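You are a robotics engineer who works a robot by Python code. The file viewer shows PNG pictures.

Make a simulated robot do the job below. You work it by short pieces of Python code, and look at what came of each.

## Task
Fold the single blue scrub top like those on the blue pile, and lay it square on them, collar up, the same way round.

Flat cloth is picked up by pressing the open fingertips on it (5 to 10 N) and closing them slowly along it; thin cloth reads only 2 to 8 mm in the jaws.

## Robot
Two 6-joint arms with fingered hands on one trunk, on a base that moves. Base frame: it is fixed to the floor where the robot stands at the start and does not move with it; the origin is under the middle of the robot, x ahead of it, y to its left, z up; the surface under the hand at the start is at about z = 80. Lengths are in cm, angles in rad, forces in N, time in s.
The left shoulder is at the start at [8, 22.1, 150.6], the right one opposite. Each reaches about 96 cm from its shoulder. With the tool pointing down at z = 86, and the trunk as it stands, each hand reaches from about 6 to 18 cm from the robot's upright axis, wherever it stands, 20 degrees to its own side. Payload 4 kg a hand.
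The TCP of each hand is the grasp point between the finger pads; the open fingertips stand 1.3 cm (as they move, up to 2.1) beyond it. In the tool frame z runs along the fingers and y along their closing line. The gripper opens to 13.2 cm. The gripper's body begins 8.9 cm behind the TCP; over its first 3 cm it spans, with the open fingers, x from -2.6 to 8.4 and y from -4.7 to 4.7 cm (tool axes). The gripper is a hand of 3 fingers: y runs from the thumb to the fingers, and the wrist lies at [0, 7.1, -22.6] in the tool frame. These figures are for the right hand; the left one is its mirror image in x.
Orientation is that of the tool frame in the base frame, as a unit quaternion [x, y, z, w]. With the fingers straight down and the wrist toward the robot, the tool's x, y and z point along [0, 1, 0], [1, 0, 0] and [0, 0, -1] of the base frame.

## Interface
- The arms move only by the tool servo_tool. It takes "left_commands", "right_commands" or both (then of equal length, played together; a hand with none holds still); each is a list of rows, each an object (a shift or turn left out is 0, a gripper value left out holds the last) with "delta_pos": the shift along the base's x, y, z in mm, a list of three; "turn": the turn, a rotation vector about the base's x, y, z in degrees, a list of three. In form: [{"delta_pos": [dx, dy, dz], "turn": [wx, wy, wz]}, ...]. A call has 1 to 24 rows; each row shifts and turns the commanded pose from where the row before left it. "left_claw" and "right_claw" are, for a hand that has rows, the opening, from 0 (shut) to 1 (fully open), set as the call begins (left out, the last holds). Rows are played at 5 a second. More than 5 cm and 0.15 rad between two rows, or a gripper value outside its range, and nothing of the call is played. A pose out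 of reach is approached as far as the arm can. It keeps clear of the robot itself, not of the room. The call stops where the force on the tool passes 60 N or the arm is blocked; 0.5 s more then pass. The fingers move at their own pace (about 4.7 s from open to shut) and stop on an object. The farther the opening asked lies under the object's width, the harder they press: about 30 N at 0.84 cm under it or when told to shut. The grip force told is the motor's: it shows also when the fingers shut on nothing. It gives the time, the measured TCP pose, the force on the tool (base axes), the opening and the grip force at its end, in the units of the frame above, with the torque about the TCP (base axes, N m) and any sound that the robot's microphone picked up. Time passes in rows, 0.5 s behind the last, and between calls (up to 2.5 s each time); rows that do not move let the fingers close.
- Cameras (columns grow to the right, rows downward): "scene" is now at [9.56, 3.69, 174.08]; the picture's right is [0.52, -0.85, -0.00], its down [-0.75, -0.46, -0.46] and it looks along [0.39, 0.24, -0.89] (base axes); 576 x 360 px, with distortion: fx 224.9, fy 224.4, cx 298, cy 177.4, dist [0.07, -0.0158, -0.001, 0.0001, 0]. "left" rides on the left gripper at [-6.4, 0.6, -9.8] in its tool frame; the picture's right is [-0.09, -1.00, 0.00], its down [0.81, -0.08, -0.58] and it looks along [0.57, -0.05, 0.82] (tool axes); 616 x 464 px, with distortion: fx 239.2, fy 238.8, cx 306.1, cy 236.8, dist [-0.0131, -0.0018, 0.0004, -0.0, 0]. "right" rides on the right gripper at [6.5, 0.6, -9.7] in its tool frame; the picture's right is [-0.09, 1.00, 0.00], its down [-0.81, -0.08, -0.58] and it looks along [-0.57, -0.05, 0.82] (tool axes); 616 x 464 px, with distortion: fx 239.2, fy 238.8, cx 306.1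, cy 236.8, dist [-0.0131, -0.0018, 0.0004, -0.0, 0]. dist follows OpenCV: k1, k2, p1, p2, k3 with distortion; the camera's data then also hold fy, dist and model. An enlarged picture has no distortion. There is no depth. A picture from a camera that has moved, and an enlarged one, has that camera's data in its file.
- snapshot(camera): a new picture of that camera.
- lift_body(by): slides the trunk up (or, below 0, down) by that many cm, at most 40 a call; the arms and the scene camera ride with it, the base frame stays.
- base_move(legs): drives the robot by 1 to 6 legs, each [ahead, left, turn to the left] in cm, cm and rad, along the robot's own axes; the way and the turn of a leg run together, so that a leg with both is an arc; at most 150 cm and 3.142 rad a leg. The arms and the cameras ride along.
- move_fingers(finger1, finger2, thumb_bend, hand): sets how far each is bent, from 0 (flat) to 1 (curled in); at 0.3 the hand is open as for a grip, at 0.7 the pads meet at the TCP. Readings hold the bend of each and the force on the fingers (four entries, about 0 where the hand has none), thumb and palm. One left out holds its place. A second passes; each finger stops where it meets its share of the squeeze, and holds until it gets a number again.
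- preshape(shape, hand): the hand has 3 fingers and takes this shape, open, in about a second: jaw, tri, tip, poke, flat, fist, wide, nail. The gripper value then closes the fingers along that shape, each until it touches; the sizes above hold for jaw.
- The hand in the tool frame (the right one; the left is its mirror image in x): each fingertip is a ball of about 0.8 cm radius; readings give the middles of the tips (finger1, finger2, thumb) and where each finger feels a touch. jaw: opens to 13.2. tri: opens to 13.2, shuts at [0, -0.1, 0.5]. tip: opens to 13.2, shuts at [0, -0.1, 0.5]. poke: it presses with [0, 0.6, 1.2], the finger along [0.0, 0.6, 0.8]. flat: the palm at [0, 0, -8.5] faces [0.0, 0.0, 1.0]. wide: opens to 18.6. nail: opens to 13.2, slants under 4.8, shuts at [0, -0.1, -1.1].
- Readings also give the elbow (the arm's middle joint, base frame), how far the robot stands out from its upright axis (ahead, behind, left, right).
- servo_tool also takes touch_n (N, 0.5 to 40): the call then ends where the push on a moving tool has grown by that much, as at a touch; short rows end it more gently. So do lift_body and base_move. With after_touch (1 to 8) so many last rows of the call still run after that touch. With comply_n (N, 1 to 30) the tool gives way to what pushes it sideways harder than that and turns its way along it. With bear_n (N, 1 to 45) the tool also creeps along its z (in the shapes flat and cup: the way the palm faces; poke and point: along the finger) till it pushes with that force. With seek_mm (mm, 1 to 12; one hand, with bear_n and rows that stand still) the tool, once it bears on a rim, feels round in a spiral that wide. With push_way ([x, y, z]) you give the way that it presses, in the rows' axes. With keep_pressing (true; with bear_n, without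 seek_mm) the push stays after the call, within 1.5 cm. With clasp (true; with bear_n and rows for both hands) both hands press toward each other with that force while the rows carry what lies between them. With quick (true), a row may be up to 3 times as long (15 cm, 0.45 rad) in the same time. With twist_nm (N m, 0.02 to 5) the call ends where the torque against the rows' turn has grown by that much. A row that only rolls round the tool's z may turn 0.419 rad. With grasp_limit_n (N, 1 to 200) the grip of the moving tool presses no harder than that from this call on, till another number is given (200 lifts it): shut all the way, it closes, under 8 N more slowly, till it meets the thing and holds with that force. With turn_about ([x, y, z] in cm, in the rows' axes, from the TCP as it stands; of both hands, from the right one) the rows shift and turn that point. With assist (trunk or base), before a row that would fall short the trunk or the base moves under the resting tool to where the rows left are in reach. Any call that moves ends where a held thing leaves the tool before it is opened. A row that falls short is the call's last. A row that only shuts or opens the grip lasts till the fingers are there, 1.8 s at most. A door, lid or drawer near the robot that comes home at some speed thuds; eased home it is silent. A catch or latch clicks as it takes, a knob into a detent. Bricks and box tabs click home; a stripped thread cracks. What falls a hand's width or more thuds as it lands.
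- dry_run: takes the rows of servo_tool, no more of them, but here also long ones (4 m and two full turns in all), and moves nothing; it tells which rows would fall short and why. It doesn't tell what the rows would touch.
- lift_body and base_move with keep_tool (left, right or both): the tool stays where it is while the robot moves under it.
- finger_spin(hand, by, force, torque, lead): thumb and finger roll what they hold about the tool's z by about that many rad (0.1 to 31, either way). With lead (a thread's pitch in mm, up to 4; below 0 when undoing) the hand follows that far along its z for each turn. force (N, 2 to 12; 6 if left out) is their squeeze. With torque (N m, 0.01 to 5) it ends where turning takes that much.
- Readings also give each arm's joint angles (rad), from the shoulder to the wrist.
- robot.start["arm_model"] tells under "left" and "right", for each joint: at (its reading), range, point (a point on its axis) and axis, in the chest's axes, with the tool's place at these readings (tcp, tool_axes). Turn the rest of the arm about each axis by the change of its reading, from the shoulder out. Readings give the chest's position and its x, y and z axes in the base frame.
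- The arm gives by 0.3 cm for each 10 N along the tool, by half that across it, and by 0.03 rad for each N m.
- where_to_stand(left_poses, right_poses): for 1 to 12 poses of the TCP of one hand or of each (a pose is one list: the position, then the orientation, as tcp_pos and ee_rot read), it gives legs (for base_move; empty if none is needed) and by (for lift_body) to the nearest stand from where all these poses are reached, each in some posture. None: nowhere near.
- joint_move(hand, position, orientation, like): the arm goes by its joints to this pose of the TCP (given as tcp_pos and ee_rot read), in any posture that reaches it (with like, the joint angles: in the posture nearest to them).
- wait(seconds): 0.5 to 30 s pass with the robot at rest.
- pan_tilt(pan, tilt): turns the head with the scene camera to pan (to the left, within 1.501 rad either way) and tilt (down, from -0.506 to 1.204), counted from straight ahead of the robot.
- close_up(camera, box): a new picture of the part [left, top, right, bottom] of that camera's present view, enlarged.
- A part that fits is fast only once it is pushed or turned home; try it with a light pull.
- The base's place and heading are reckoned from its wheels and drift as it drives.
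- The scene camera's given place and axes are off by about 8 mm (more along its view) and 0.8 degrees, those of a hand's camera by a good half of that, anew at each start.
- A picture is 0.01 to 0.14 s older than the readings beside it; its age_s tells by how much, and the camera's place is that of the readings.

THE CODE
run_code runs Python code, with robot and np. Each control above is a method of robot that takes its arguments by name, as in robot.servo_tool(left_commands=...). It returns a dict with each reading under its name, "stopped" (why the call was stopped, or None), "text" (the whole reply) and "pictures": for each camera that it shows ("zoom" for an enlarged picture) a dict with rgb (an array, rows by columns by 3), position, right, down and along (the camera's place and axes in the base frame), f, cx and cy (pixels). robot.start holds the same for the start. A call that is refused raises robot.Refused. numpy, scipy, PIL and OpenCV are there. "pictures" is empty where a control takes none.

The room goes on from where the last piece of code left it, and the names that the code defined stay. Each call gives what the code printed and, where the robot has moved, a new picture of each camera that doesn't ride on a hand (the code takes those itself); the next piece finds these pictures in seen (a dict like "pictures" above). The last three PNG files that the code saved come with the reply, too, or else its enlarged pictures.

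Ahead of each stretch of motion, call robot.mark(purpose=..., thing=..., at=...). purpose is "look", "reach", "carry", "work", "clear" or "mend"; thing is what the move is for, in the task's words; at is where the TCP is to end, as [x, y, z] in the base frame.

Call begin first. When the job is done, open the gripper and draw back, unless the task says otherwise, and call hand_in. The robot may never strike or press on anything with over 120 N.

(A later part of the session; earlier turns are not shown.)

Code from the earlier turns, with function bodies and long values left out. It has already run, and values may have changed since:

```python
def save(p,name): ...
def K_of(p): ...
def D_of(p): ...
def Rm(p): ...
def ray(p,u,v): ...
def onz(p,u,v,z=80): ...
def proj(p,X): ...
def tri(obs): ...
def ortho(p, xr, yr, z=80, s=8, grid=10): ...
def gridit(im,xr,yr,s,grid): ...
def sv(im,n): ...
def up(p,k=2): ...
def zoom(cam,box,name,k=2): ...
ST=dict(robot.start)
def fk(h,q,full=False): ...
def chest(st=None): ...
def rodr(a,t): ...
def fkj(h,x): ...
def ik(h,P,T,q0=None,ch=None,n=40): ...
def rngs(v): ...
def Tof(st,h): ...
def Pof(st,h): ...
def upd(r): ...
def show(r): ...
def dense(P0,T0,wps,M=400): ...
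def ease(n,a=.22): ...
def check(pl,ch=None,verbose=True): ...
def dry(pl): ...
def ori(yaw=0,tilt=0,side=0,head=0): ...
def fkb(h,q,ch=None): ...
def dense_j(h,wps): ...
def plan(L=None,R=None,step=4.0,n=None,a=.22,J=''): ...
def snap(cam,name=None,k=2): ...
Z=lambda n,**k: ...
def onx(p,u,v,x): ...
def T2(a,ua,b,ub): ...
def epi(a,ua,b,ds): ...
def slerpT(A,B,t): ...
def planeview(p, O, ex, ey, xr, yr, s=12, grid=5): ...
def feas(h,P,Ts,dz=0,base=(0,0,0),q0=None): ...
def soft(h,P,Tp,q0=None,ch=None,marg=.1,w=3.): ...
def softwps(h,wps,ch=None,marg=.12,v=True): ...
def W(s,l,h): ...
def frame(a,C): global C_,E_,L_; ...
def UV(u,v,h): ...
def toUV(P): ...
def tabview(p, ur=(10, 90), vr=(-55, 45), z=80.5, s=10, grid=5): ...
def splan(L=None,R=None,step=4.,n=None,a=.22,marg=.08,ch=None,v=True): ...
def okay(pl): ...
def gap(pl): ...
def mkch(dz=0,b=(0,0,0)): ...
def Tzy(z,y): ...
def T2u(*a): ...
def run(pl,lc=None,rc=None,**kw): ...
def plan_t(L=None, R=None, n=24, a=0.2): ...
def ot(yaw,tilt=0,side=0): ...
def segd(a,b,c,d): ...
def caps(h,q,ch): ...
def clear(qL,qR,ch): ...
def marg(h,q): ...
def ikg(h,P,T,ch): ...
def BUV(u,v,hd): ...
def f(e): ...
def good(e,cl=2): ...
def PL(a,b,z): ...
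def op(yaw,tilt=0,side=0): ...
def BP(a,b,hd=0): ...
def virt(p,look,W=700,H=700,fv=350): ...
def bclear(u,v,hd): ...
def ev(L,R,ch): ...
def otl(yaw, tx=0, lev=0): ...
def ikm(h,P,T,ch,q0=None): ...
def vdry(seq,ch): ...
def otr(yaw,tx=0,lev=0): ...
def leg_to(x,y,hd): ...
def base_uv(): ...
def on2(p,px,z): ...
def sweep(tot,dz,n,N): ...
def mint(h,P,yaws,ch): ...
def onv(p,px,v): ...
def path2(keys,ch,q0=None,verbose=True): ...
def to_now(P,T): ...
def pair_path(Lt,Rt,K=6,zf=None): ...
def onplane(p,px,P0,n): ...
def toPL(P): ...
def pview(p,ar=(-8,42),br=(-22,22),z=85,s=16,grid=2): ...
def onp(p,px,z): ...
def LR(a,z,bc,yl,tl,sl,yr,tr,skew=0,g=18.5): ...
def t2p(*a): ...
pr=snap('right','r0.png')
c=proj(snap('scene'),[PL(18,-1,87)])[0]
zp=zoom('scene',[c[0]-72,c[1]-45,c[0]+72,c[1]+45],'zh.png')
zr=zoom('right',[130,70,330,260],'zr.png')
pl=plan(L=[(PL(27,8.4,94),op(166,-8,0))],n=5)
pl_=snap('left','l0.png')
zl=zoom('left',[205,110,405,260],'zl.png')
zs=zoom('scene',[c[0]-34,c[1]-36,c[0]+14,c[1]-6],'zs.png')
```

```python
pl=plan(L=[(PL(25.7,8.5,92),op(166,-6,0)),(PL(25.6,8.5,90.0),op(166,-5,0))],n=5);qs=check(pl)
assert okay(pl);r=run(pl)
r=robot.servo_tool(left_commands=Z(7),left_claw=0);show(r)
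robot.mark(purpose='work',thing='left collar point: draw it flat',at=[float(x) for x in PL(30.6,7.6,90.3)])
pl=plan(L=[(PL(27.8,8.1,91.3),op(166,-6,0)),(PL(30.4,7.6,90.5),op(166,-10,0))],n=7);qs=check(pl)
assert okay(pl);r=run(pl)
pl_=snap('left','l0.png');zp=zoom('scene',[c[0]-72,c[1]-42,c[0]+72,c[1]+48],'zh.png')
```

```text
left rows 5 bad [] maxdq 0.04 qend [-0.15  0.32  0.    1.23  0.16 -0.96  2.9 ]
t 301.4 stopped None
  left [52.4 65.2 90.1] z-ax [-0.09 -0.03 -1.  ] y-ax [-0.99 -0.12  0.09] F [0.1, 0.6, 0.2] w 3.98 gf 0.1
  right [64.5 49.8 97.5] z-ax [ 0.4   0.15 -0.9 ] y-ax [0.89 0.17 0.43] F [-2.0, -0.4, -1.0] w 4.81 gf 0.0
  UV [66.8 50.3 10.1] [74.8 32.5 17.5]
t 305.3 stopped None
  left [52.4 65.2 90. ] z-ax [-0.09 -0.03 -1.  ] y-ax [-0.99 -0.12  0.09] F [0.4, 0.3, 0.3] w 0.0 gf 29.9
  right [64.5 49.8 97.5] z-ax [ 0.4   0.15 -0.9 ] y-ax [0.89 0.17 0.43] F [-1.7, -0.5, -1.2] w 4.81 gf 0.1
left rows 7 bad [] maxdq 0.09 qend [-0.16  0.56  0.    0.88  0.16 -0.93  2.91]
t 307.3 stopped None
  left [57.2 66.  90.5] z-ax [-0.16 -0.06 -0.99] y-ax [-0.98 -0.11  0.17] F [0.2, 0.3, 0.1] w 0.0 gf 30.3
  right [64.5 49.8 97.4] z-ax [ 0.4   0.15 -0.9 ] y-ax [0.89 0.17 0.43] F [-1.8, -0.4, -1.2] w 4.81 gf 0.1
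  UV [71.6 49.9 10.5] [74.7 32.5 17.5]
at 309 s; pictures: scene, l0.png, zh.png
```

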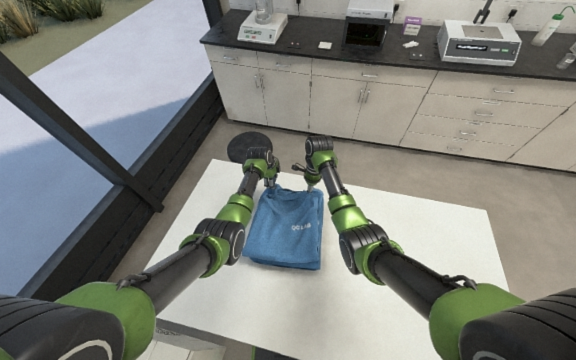

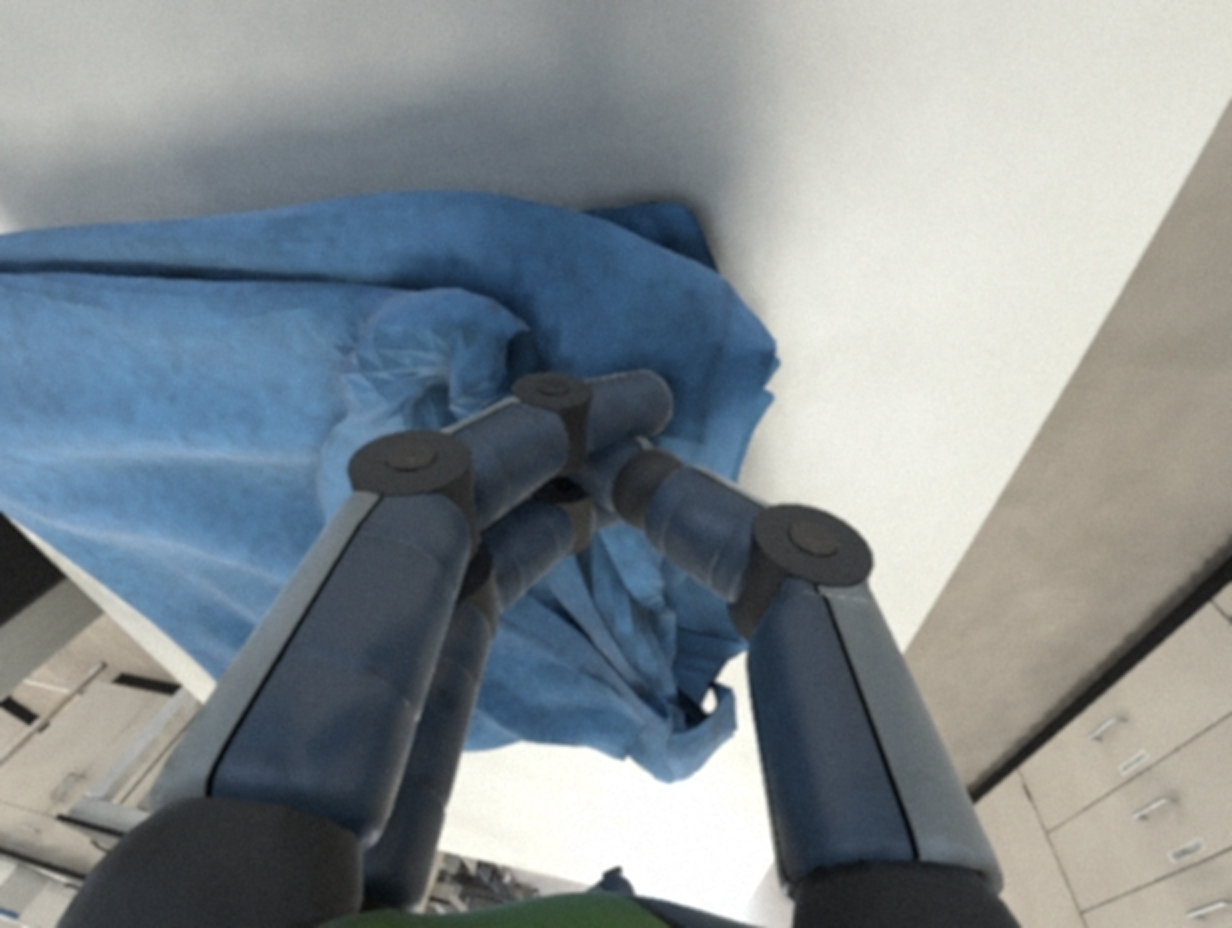

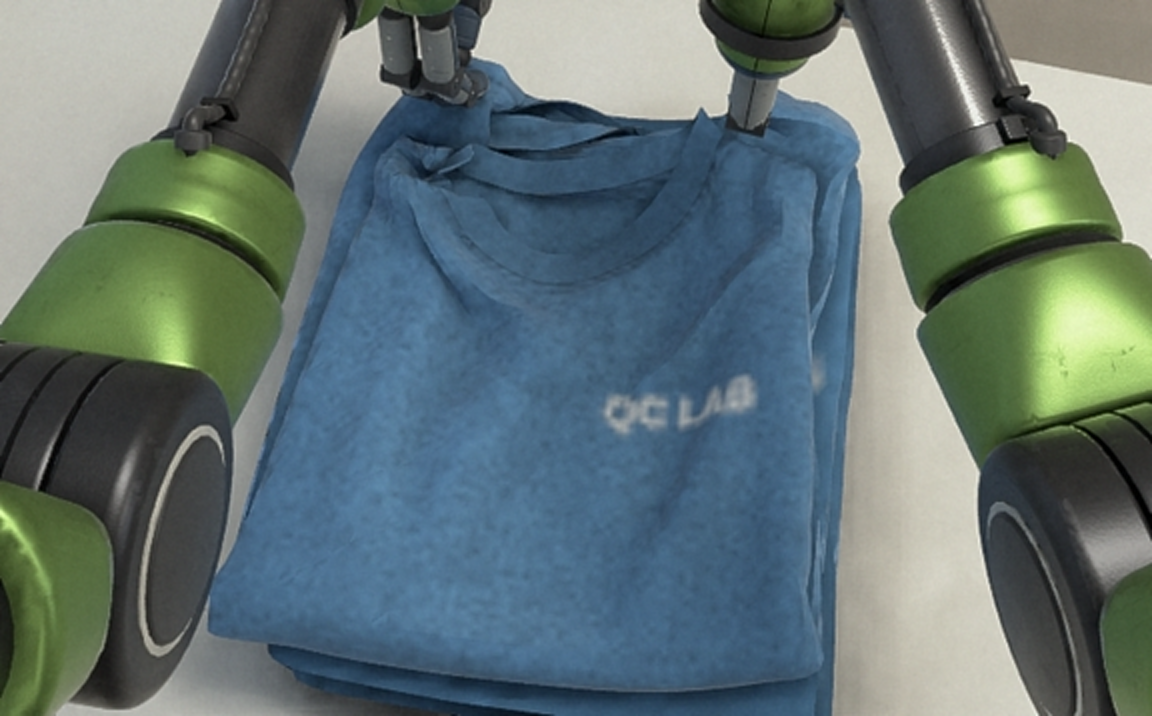

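```python
robot.mark(purpose='mend',thing='bunched left shoulder of the scrub top, missed by the light pinch',at=[float(x) for x in PL(26.6,9,88)])
pl=plan(L=[(PL(29.3,8,92.5),op(166,-8,0)),(PL(26.6,8.9,92.8),op(166,-3,0))],n=7);qs=check(pl)
assert okay(pl);r=run(pl,lc=.27)
pl_=snap('left','l0.png');zl=zoom('left',[205,110,405,260],'zl.png');zs=zoom('scene',[c[0]-34,c[1]-36,c[0]+14,c[1]-6],'zs.png')
```

```text
left rows 7 bad [] maxdq 0.08 qend [-0.14  0.32  0.    1.31  0.16 -1.    2.9 ]
t 311.6 stopped None
  left [53.2 65.9 92.7] z-ax [-0.05 -0.01 -1.  ] y-ax [-0.99 -0.12  0.05] F [0.4, 0.6, -0.1] w 3.54 gf 0.0
  right [64.5 49.8 97.4] z-ax [ 0.4   0.15 -0.9 ] y-ax [0.89 0.17 0.43] F [-1.7, -0.5, -1.3] w 4.81 gf 0.1
  UV [67.7 50.8 12.7] [74.8 32.5 17.5]
at 312 s; pictures: scene, l0.png, zl.png, zs.png
```

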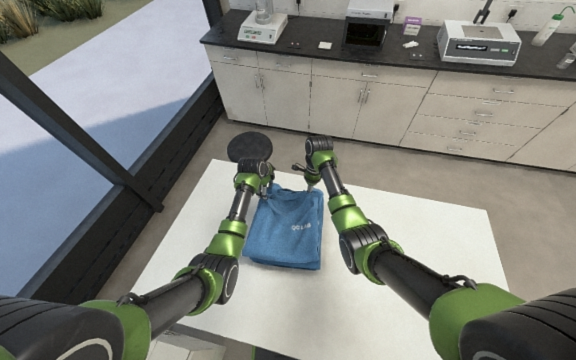

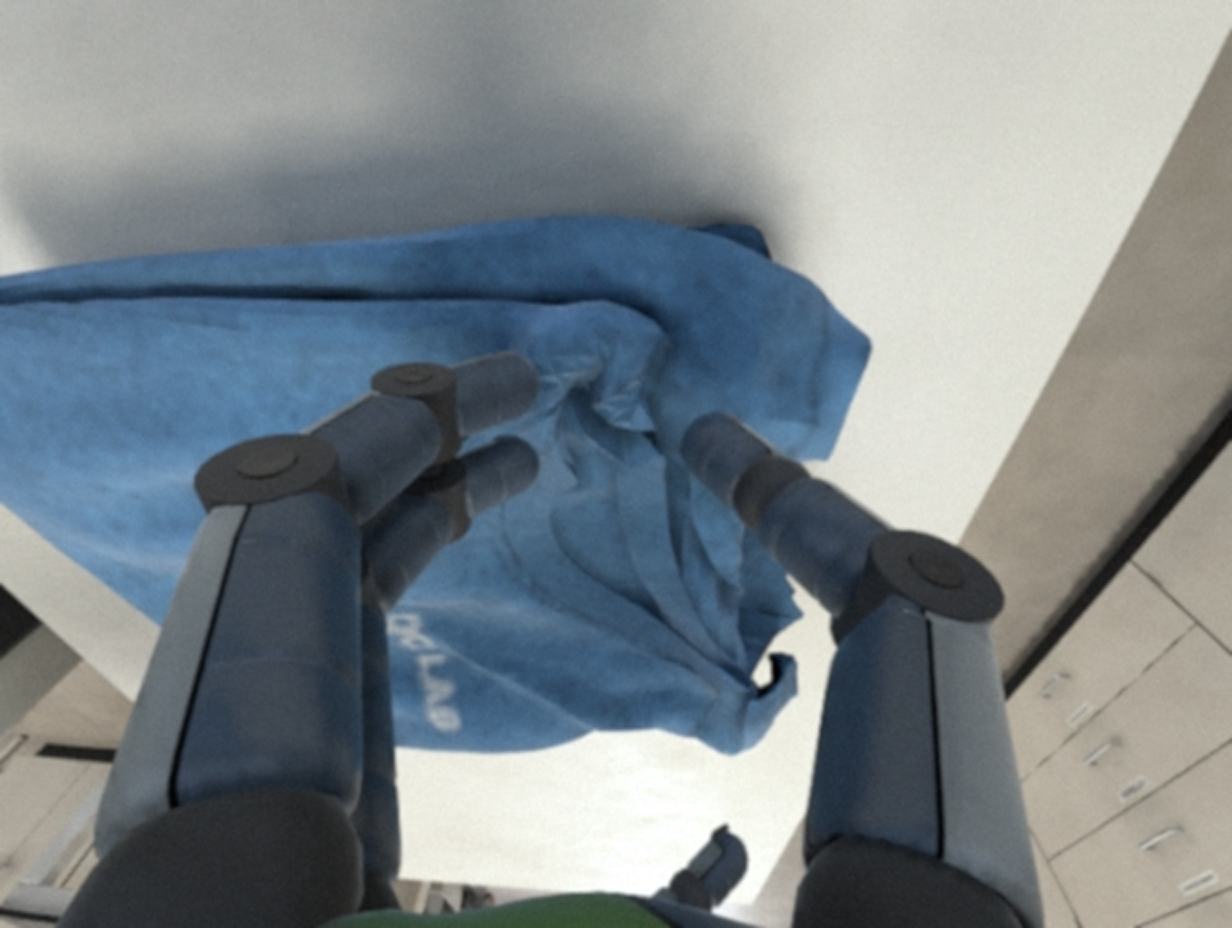

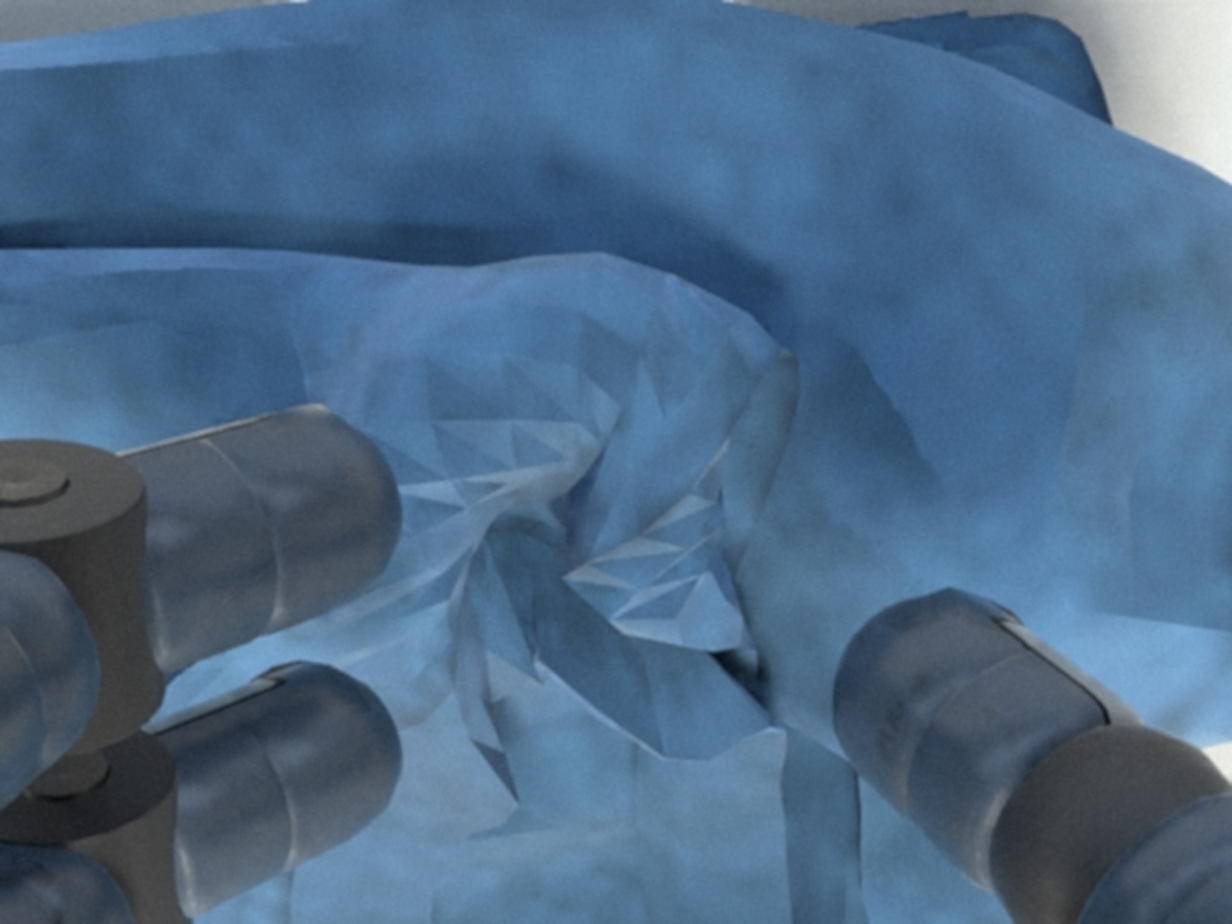

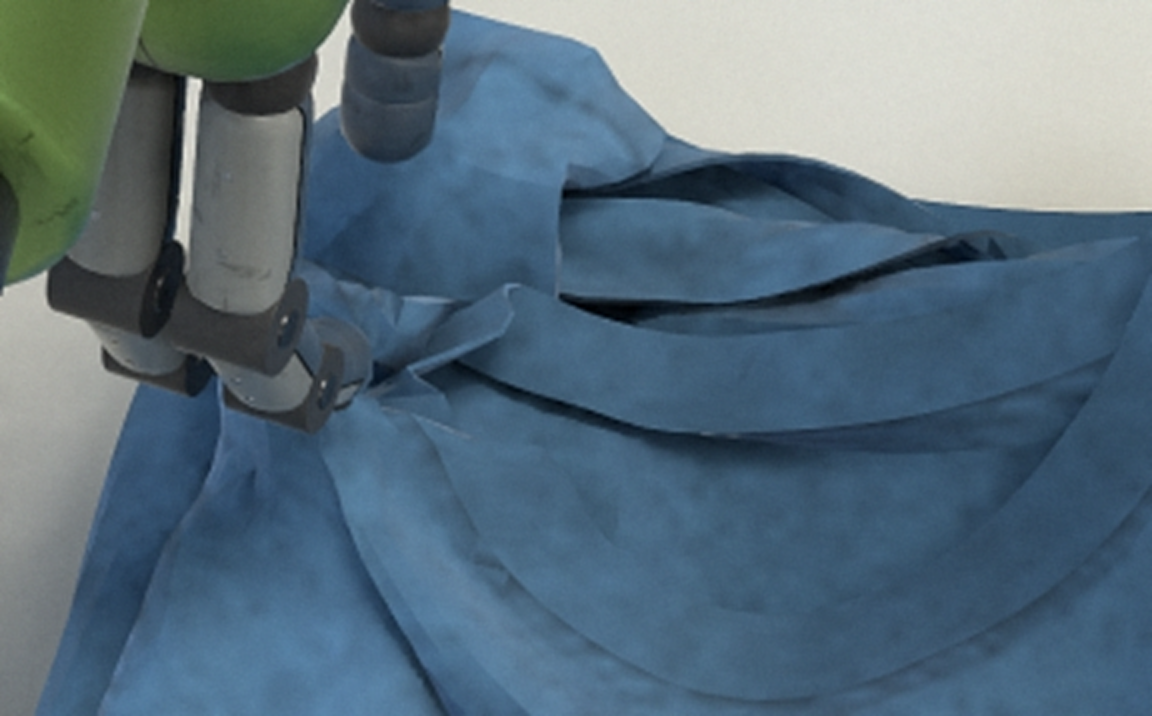

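```python
robot.mark(purpose='work',thing='left collar point: stroke it flat',at=[float(x) for x in PL(33,7.6,89.8)])
T=op(166,12,0)
pl=plan(L=[(PL(25.6,8.4,90.6),T),(PL(26.4,8.3,89.3),T),(PL(29.5,8.0,89.2),T),(PL(32.6,7.6,89.6),T),(PL(33.3,7.6,92),T),(PL(32,8,96),op(166,5,0))],n=22);qs=check(pl)
assert okay(pl);r=run(pl)
pl_=snap('left','l0.png');zp=zoom('scene',[c[0]-72,c[1]-42,c[0]+72,c[1]+48],'zh.png');sv(pview(zp,z=88),'t0.png')
```

```text
left rows 22 bad [] maxdq 0.06 qend [-0.15  0.39  0.    1.27  0.15 -0.89  2.9 ]
t 316.5 stopped None
  left [58.6 66.9 96. ] z-ax [ 0.09  0.03 -1.  ] y-ax [-0.99 -0.12 -0.09] F [0.7, 1.1, -0.9] w 3.69 gf 0.1
  right [64.5 49.8 97.5] z-ax [ 0.4   0.15 -0.9 ] y-ax [0.89 0.17 0.43] F [-1.7, -0.5, -1.1] w 4.81 gf 0.1
  UV [73.2 50.5 16. ] [74.7 32.5 17.5]
at 317 s; pictures: scene, l0.png, zh.png, t0.png
```

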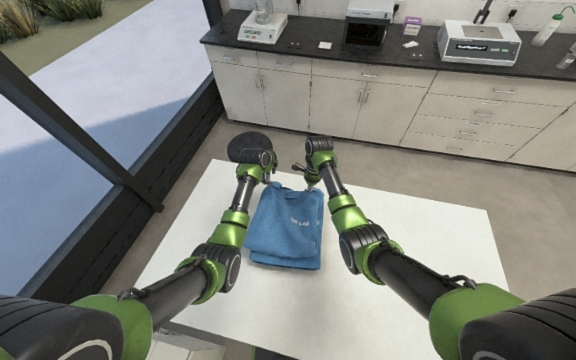

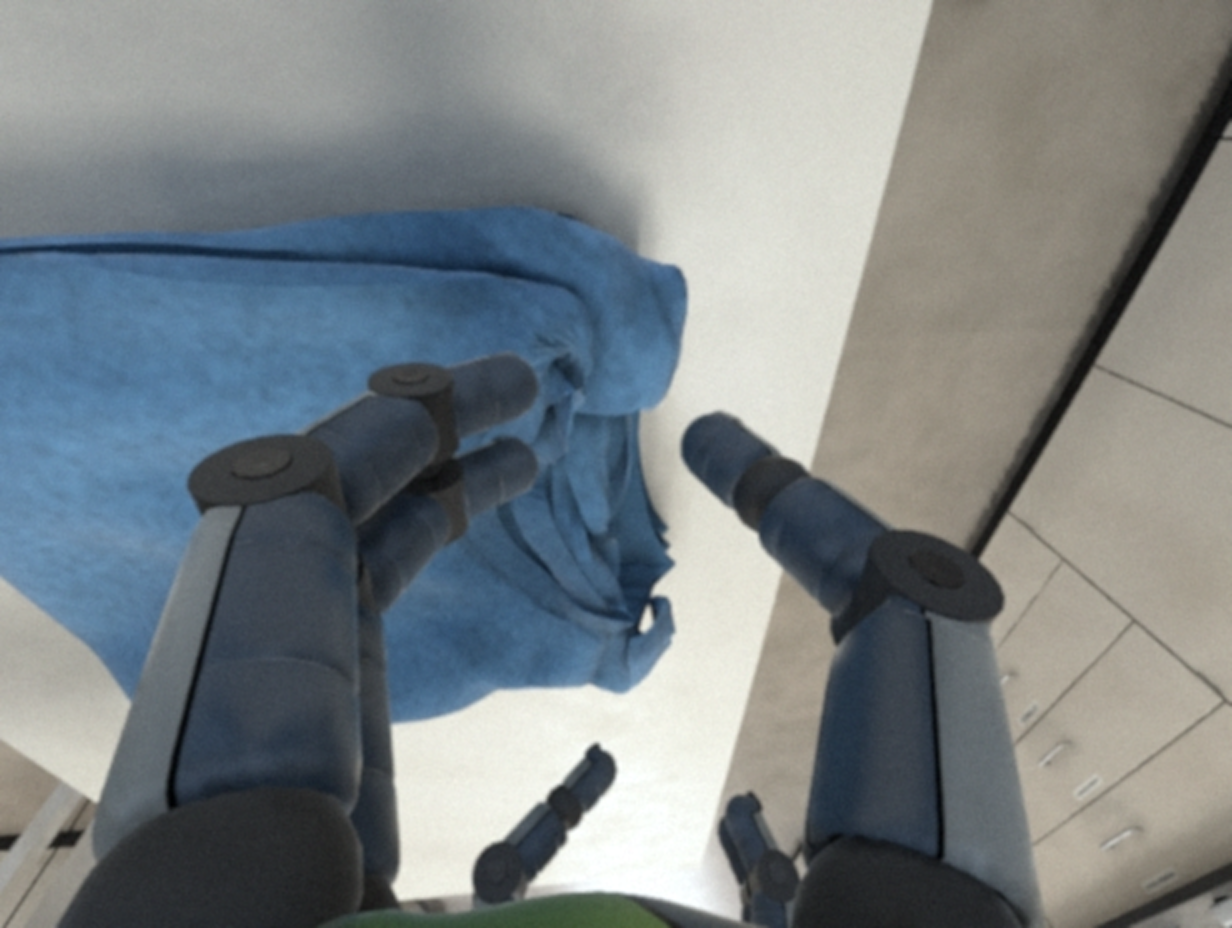

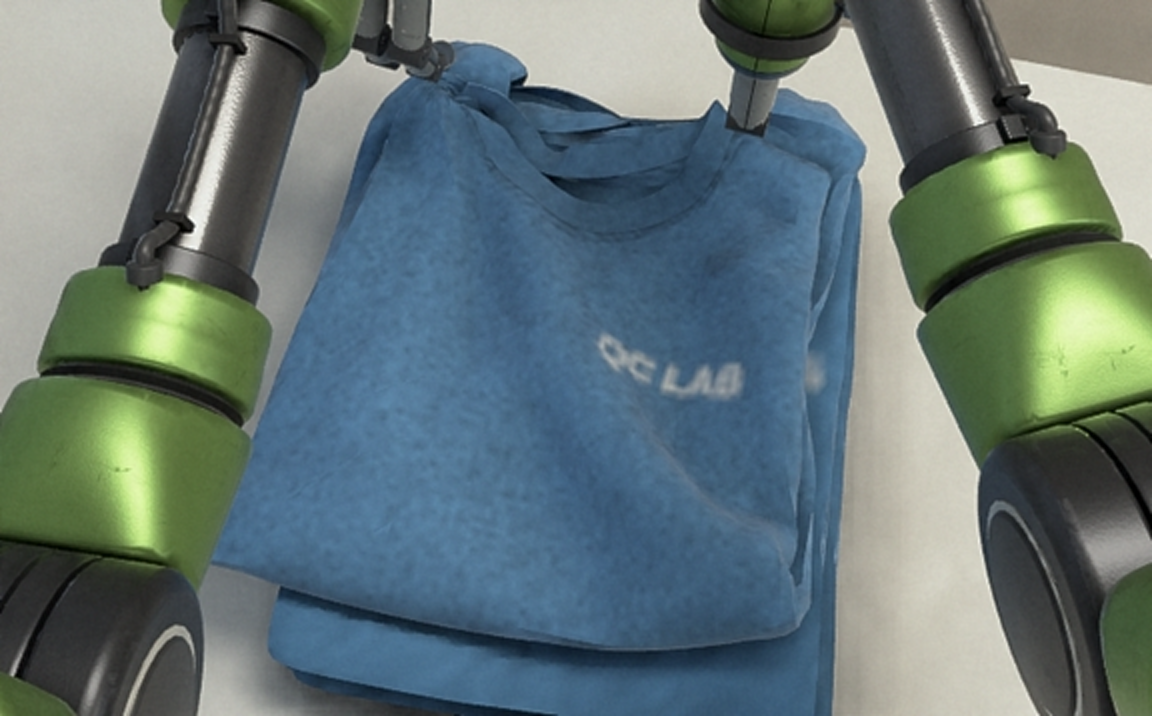

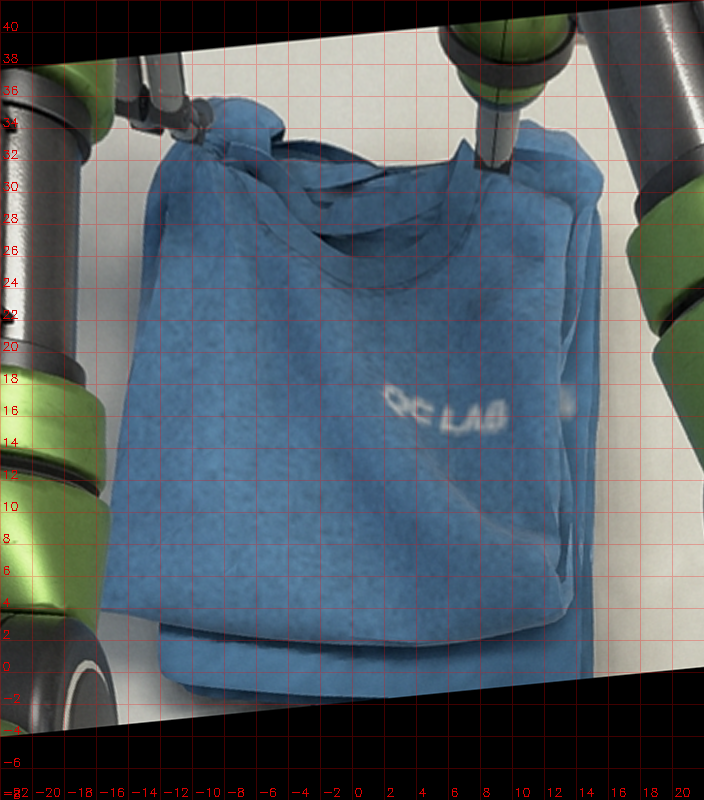

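```python
ch=chest()
for a,z in[(3.5,92),(3.5,86.8),(-4.5,87.3),(-4.5,92)]: print(a,z,mint('left',PL(a,10,z),(172,166,160),ch),mint('right',PL(a,-9,z),(0,-10),ch))
for a,z in[(3.5,92),(3.5,86.8),(-4.5,87.3)]:
    for tl,tr in[(12,25),(15,30),(15,38)]:
        print(a,z,tl,tr,f(ev((PL(a,10,z),op(168,tl)),(PL(a,-9,z),op(-6,tr)),ch)))
```

```text
3.5 92 160/-10 -10/20
3.5 86.8 166/-10 -10/10
-4.5 87.3 166/-10 -10/10
-4.5 92 160/-10 -10/15
3.5 92 12 25 eL0.0 eR0.0 mL0.11 mR0.14 cl4.6
3.5 92 15 30 eL0.0 eR0.0 mL0.12 mR0.23 cl4.7
3.5 92 15 38 eL0.0 eR0.0 mL0.12 mR0.36 cl5.0
3.5 86.8 12 25 eL0.0 eR0.0 mL0.15 mR0.29 cl4.6
3.5 86.8 15 30 eL0.0 eR0.0 mL0.18 mR0.37 cl4.7
3.5 86.8 15 38 eL0.0 eR0.0 mL0.18 mR0.51 cl5.0
-4.5 87.3 12 25 eL0.0 eR0.0 mL0.11 mR0.34 cl4.6
-4.5 87.3 15 30 eL0.0 eR0.0 mL0.13 mR0.42 cl4.7
-4.5 87.3 15 38 eL0.0 eR0.0 mL0.13 mR0.54 cl5.0
at 317 s; pictures: none, as the robot has not moved
```

```python
robot.mark(purpose='reach',thing='fold of the scrub top, to square it on the pile',at=[float(x) for x in PL(3.5,10,86.8)])
TLf=op(168,12);TRf=op(-6,23)
pl=plan_t(L=[(PL(16,9.3,95.5),op(166,9)),(PL(3.8,10,92),TLf)],R=[(PL(16,-9.5,95.8),op(-8,27)),(PL(3.2,-8.6,92),op(-6,25))],n=12,a=.3);qs=check(pl)
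assert okay(pl);r=run(pl,lc=.27,rc=.27)
pr=snap('right','r0.png');pl_=snap('left','l0.png');zp=zoom('scene',[c[0]-72,c[1]-42,c[0]+72,c[1]+48],'zh.png')
```

```text
left rows 12 bad [] maxdq 0.11 qend [-0.15 -0.45  0.    2.02  0.15 -0.68  2.89]
right rows 12 bad [] maxdq 0.10 qend [-0.63 -0.14  0.    1.86  0.23 -1.86  0.87]
t 319.4 stopped None
  left [31.4 58.8 92.1] z-ax [ 0.19  0.08 -0.98] y-ax [-0.97 -0.14 -0.2 ] F [0.7, 1.0, -0.4] w 3.69 gf 0.0
  right [37.5 41.2 92.1] z-ax [ 0.4   0.15 -0.9 ] y-ax [0.87 0.22 0.43] F [-1.6, -0.7, -1.2] w 3.46 gf 0.1
  UV [44.9 49.3 12.1] [46.5 30.7 12.1]
at 319 s; pictures: scene, r0.png, l0.png, zh.png
```

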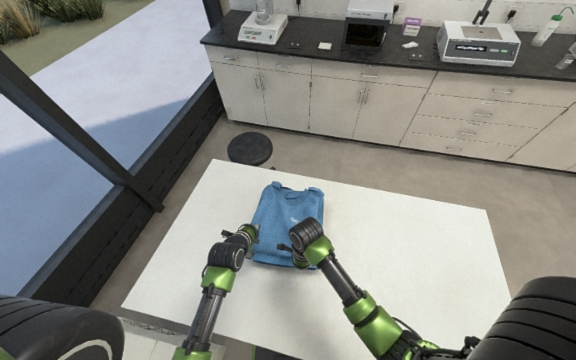

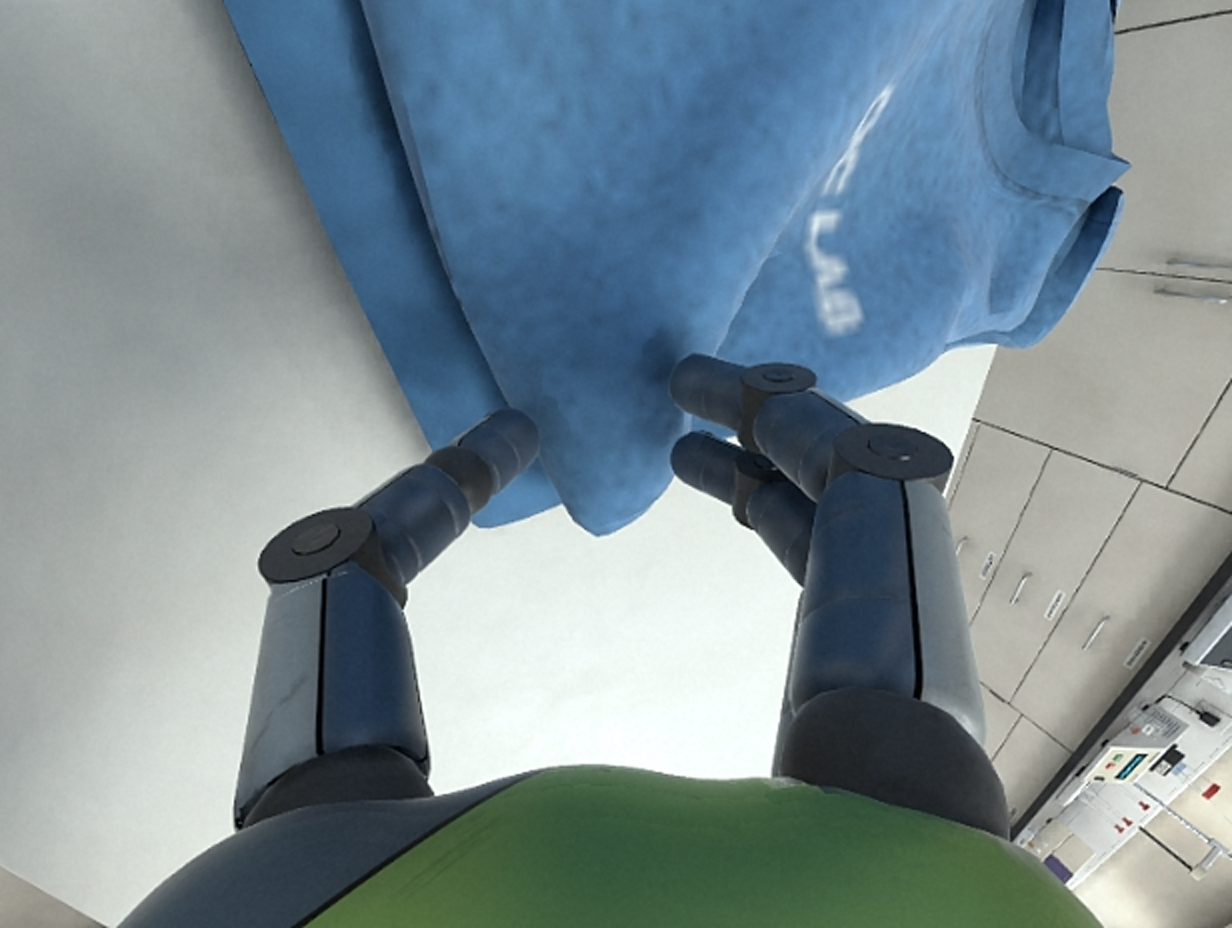

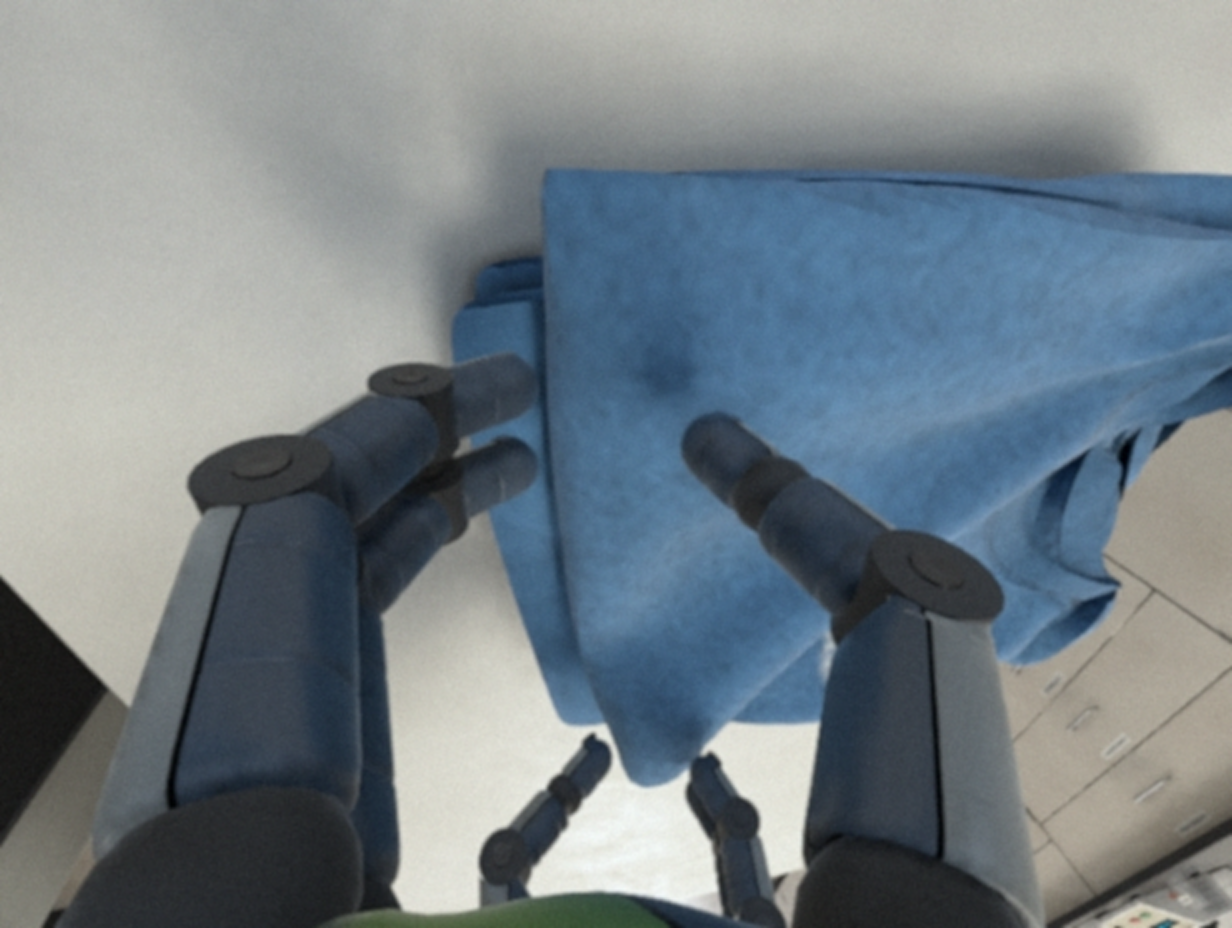

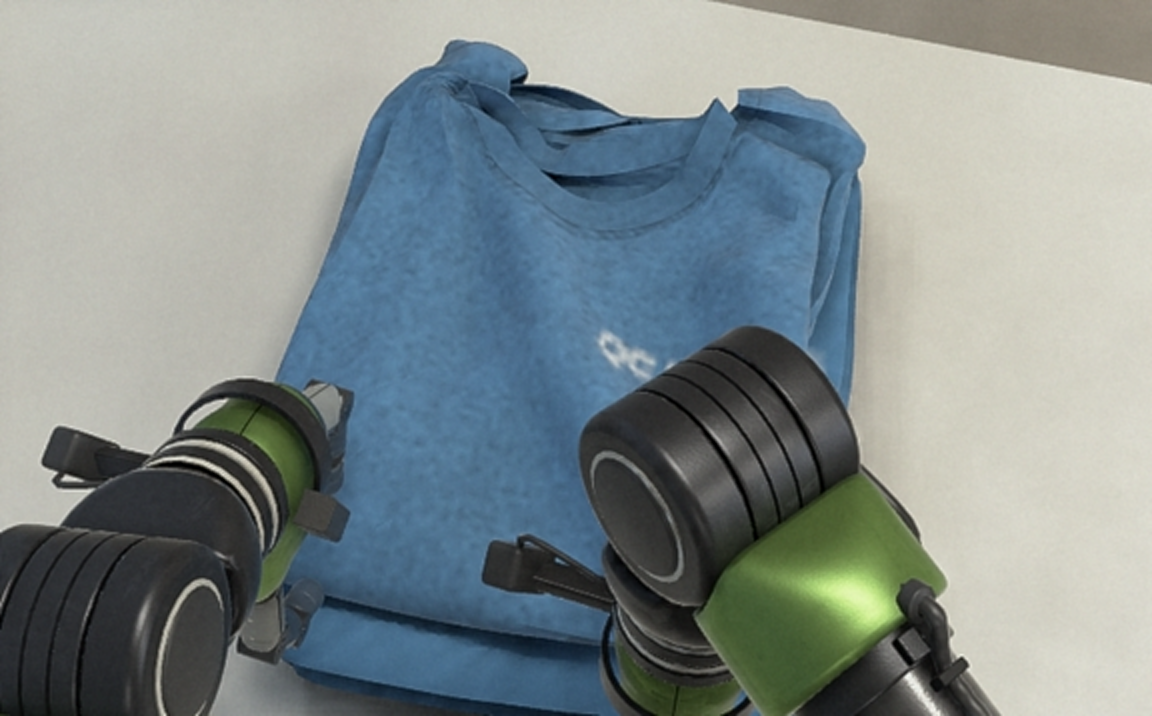

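```python
pr=snap('right','r.png'); pl_=snap('left','l.png')
zp=zoom('scene',[c[0]-72,c[1]-42,c[0]+72,c[1]+48],'z.png')
```

```text
at 319 s; pictures: r.png, l.png, z.png
```

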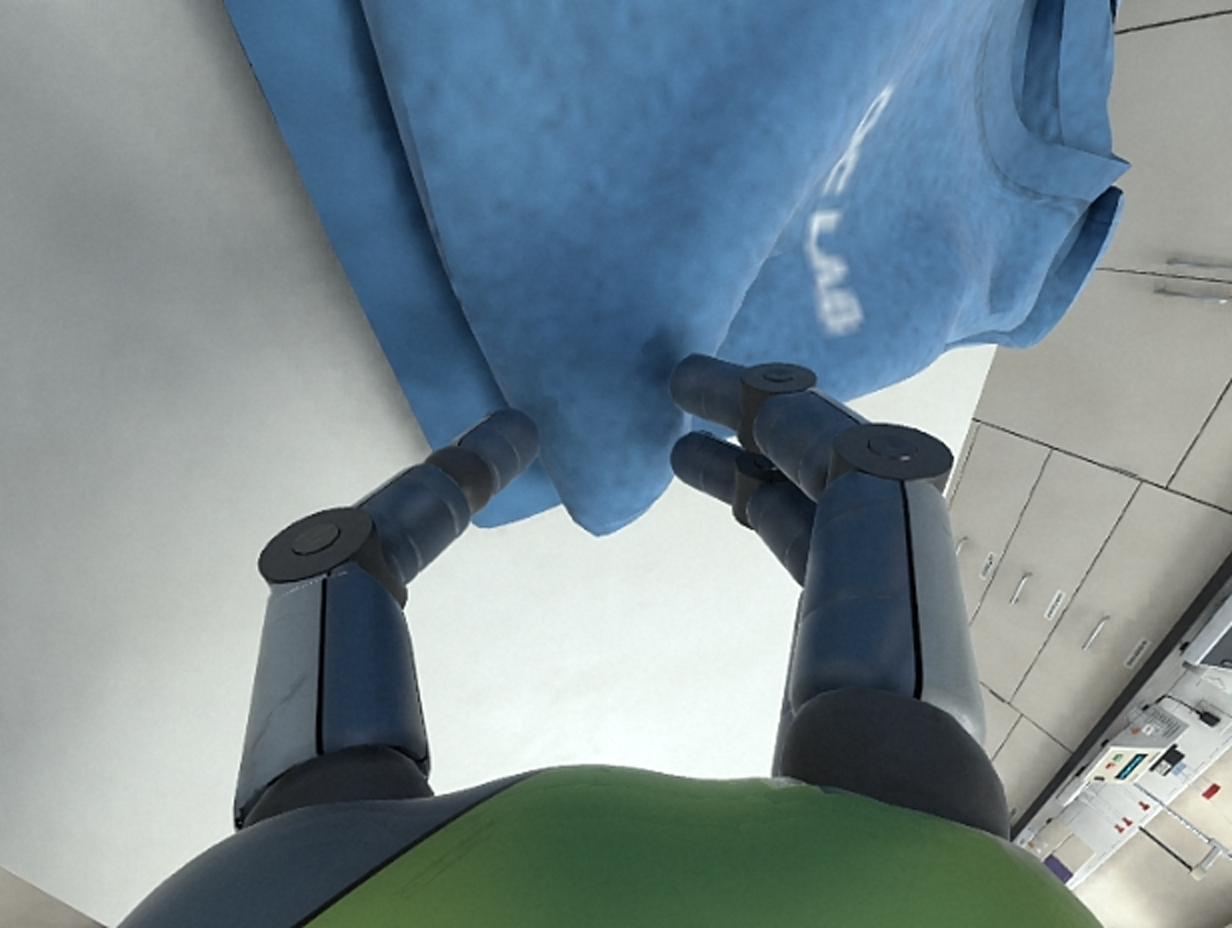

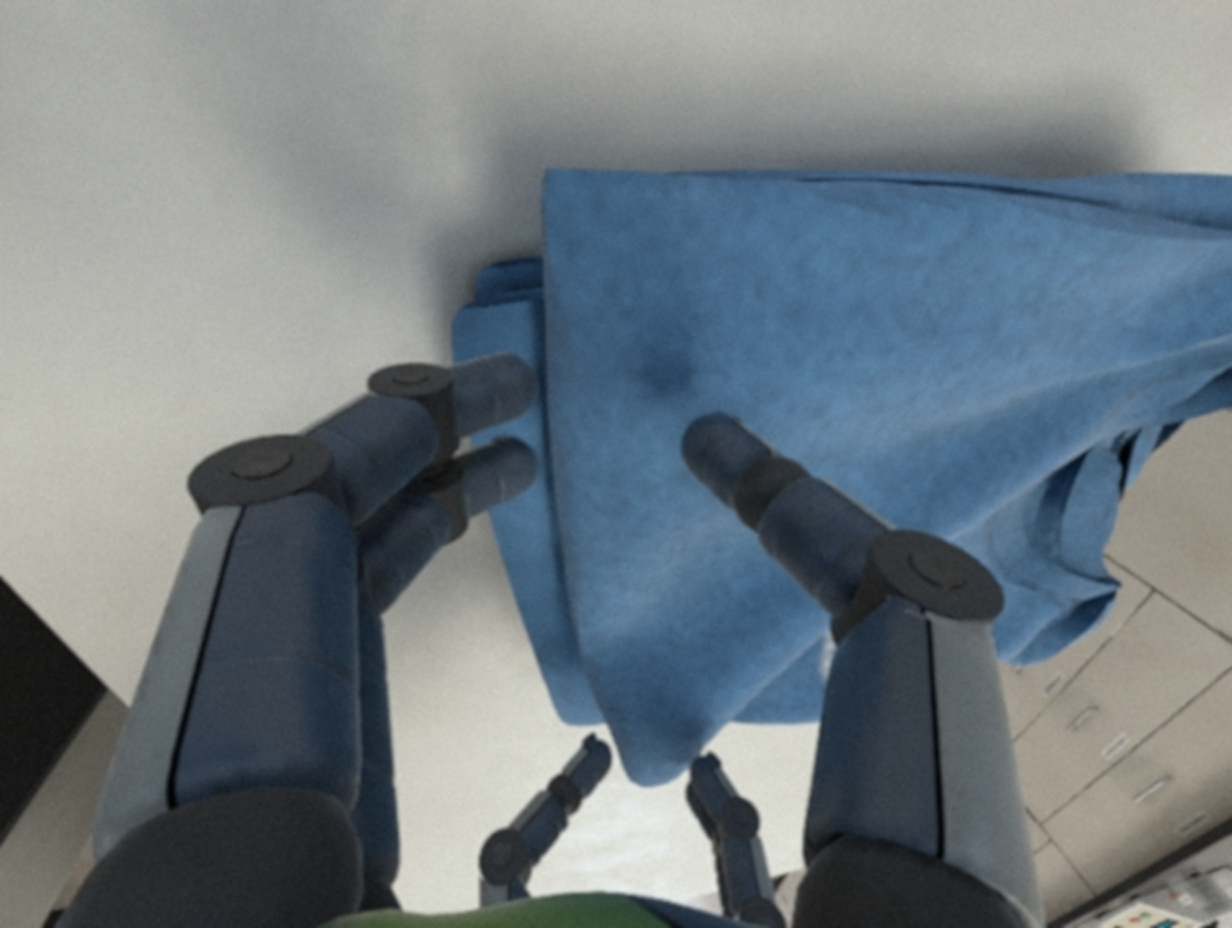

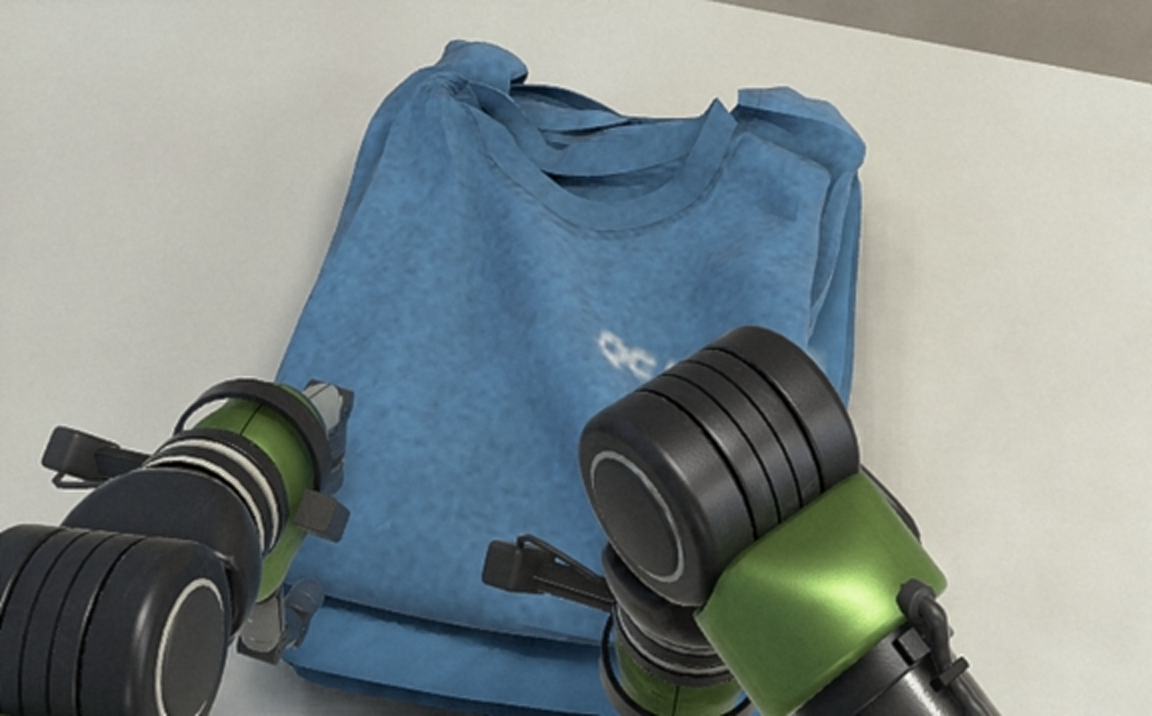

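```python
im=pview(zp,z=88); sv(im,'p.png')
print(toPL(Pof(ST,'left')),toPL(Pof(ST,'right')))
print([k for k in ST.keys()])
for h in('left','right'):
    print(h,{k:ST[k] for k in ST if k.startswith(h) and ('tip' in k or 'finger' in k)})
print('L nose',[onp(pl_,p,86.5) for p in[(546,170),(543,300),(550,450),(575,620)]])
print('R nose',[onp(pr,p,86.5) for p in[(365,0),(445,270),(500,400)]])
```

```text
[ 3.7261634  10.06263913 92.13      ] [ 3.15965718 -8.63478236 92.08      ]
['stopped', 'text', 'time', 'left_tcp_pos', 'left_ee_rot', 'left_ft_force', 'left_wrist_torque', 'left_grip_width', 'left_gripper_force', 'left_shape', 'left_bend', 'left_finger forces', 'left_fingertips', 'left_joint angles', 'left_elbow', 'right_tcp_pos', 'right_ee_rot', 'right_ft_force', 'right_wrist_torque', 'right_grip_width', 'right_gripper_force', 'right_shape', 'right_bend', 'right_finger forces', 'right_fingertips', 'right_joint angles', 'right_elbow', 'trunk travel left (down, up)', 'robot x, y, heading', 'stands out', 'chest position', 'chest axes', 'head pan, tilt', 'pictures', 'arm_model', "left joints allow a turn about the tool's z of", "right joints allow a turn about the tool's z of", 'stopped in row 6 (right hand)', 'left_mean force', 'right_mean force', 'right_touch', 'left hand out of reach, approached as far as the arm can', 'left_touch', 'right hand out of reach, approached as far as the arm can']
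left {'left_finger forces': [0.0, 0.1, 0.0, 0.0, 0.1, 0.1], 'left_fingertips': [[-1.28, 2.56, 0.54], [1.16, 2.52, 0.52], [0.0, -2.72, 0.35]]}
right {'right_finger forces': [0.0, 0.0, 0.0, 0.1, 0.1, 0.0], 'right_fingertips': [[1.17, 2.7, 0.43], [-1.18, 2.58, 0.45], [0.0, -2.67, 0.39]]}
L nose [array([ 3.7, 16. ]), array([ 3. , 12.7]), array([2.2, 7.3]), array([ 1.5, -2.4])]
R nose [array([2. , 1.3]), array([ 1.6, -4.3]), array([ 1.8, -8.4])]
at 319 s; pictures: p.png
```

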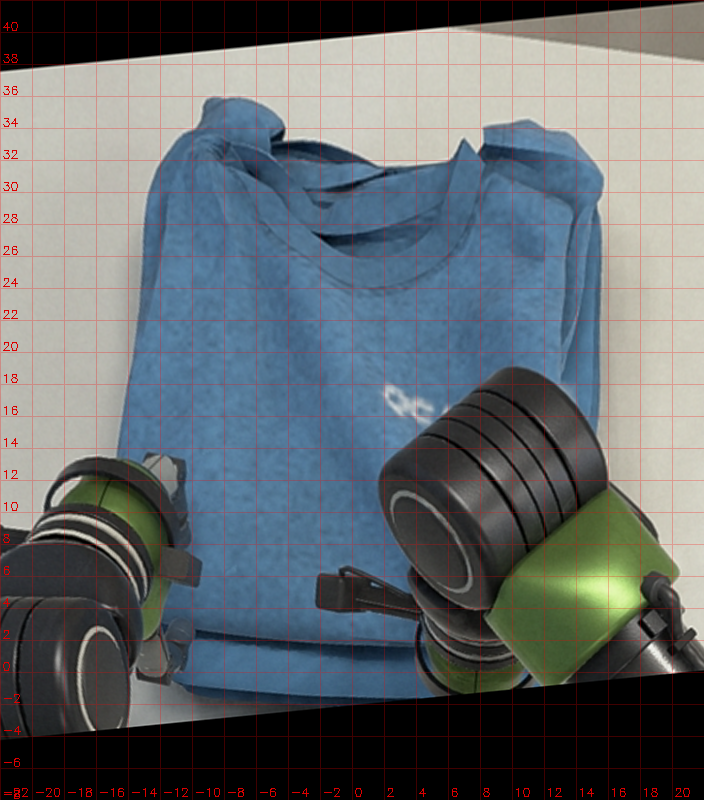

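```python
robot.mark(purpose='reach',thing='fold of the blue scrub top',at=[float(x) for x in PL(3.7,10,87)])
pl=plan_t(L=[(PL(3.7,10,87.1),TLf)],R=[(PL(3.2,-8.6,87.4),TRf)],n=7)
check(pl)
if okay(pl):
    r=run(pl,touch_n=6)
    print(toPL(Pof(ST,'left')).round(1),toPL(Pof(ST,'right')).round(1))
    print(ST['left_finger forces'],ST['right_finger forces'])
    pr=snap('right','r.png'); pl_=snap('left','l.png')
```

```text
left rows 7 bad [] maxdq 0.03 qend [-0.15 -0.42  0.    1.86  0.18 -0.55  2.85]
right rows 7 bad [] maxdq 0.03 qend [-0.61 -0.11  0.    1.7   0.25 -1.76  0.83]
t 322.1 stopped stopped in row 7 (right hand): the force on the tool changed by as much as was asked; the commanded pose now lies on the row's line, as far along as the tool got
  left [31.4 58.8 87.7] z-ax [ 0.19  0.08 -0.98] y-ax [-0.97 -0.14 -0.2 ] F [0.9, 0.9, 1.0] w 3.72 gf 0.2
  right [37.5 41.3 88.1] z-ax [ 0.36  0.14 -0.92] y-ax [0.89 0.23 0.39] F [-1.4, -0.4, -0.2] w 3.54 gf 0.0
  UV [44.9 49.3  7.7] [46.5 30.8  8.1]
[ 3.7 10.  87.7] [ 3.2 -8.5 88.1]
[0.0, 0.1, 0.1, 0.0, 0.0, 0.0] [0.0, 0.1, 0.0, 0.1, 0.7, 0.0]
at 324 s; pictures: scene, r.png, l.png
```

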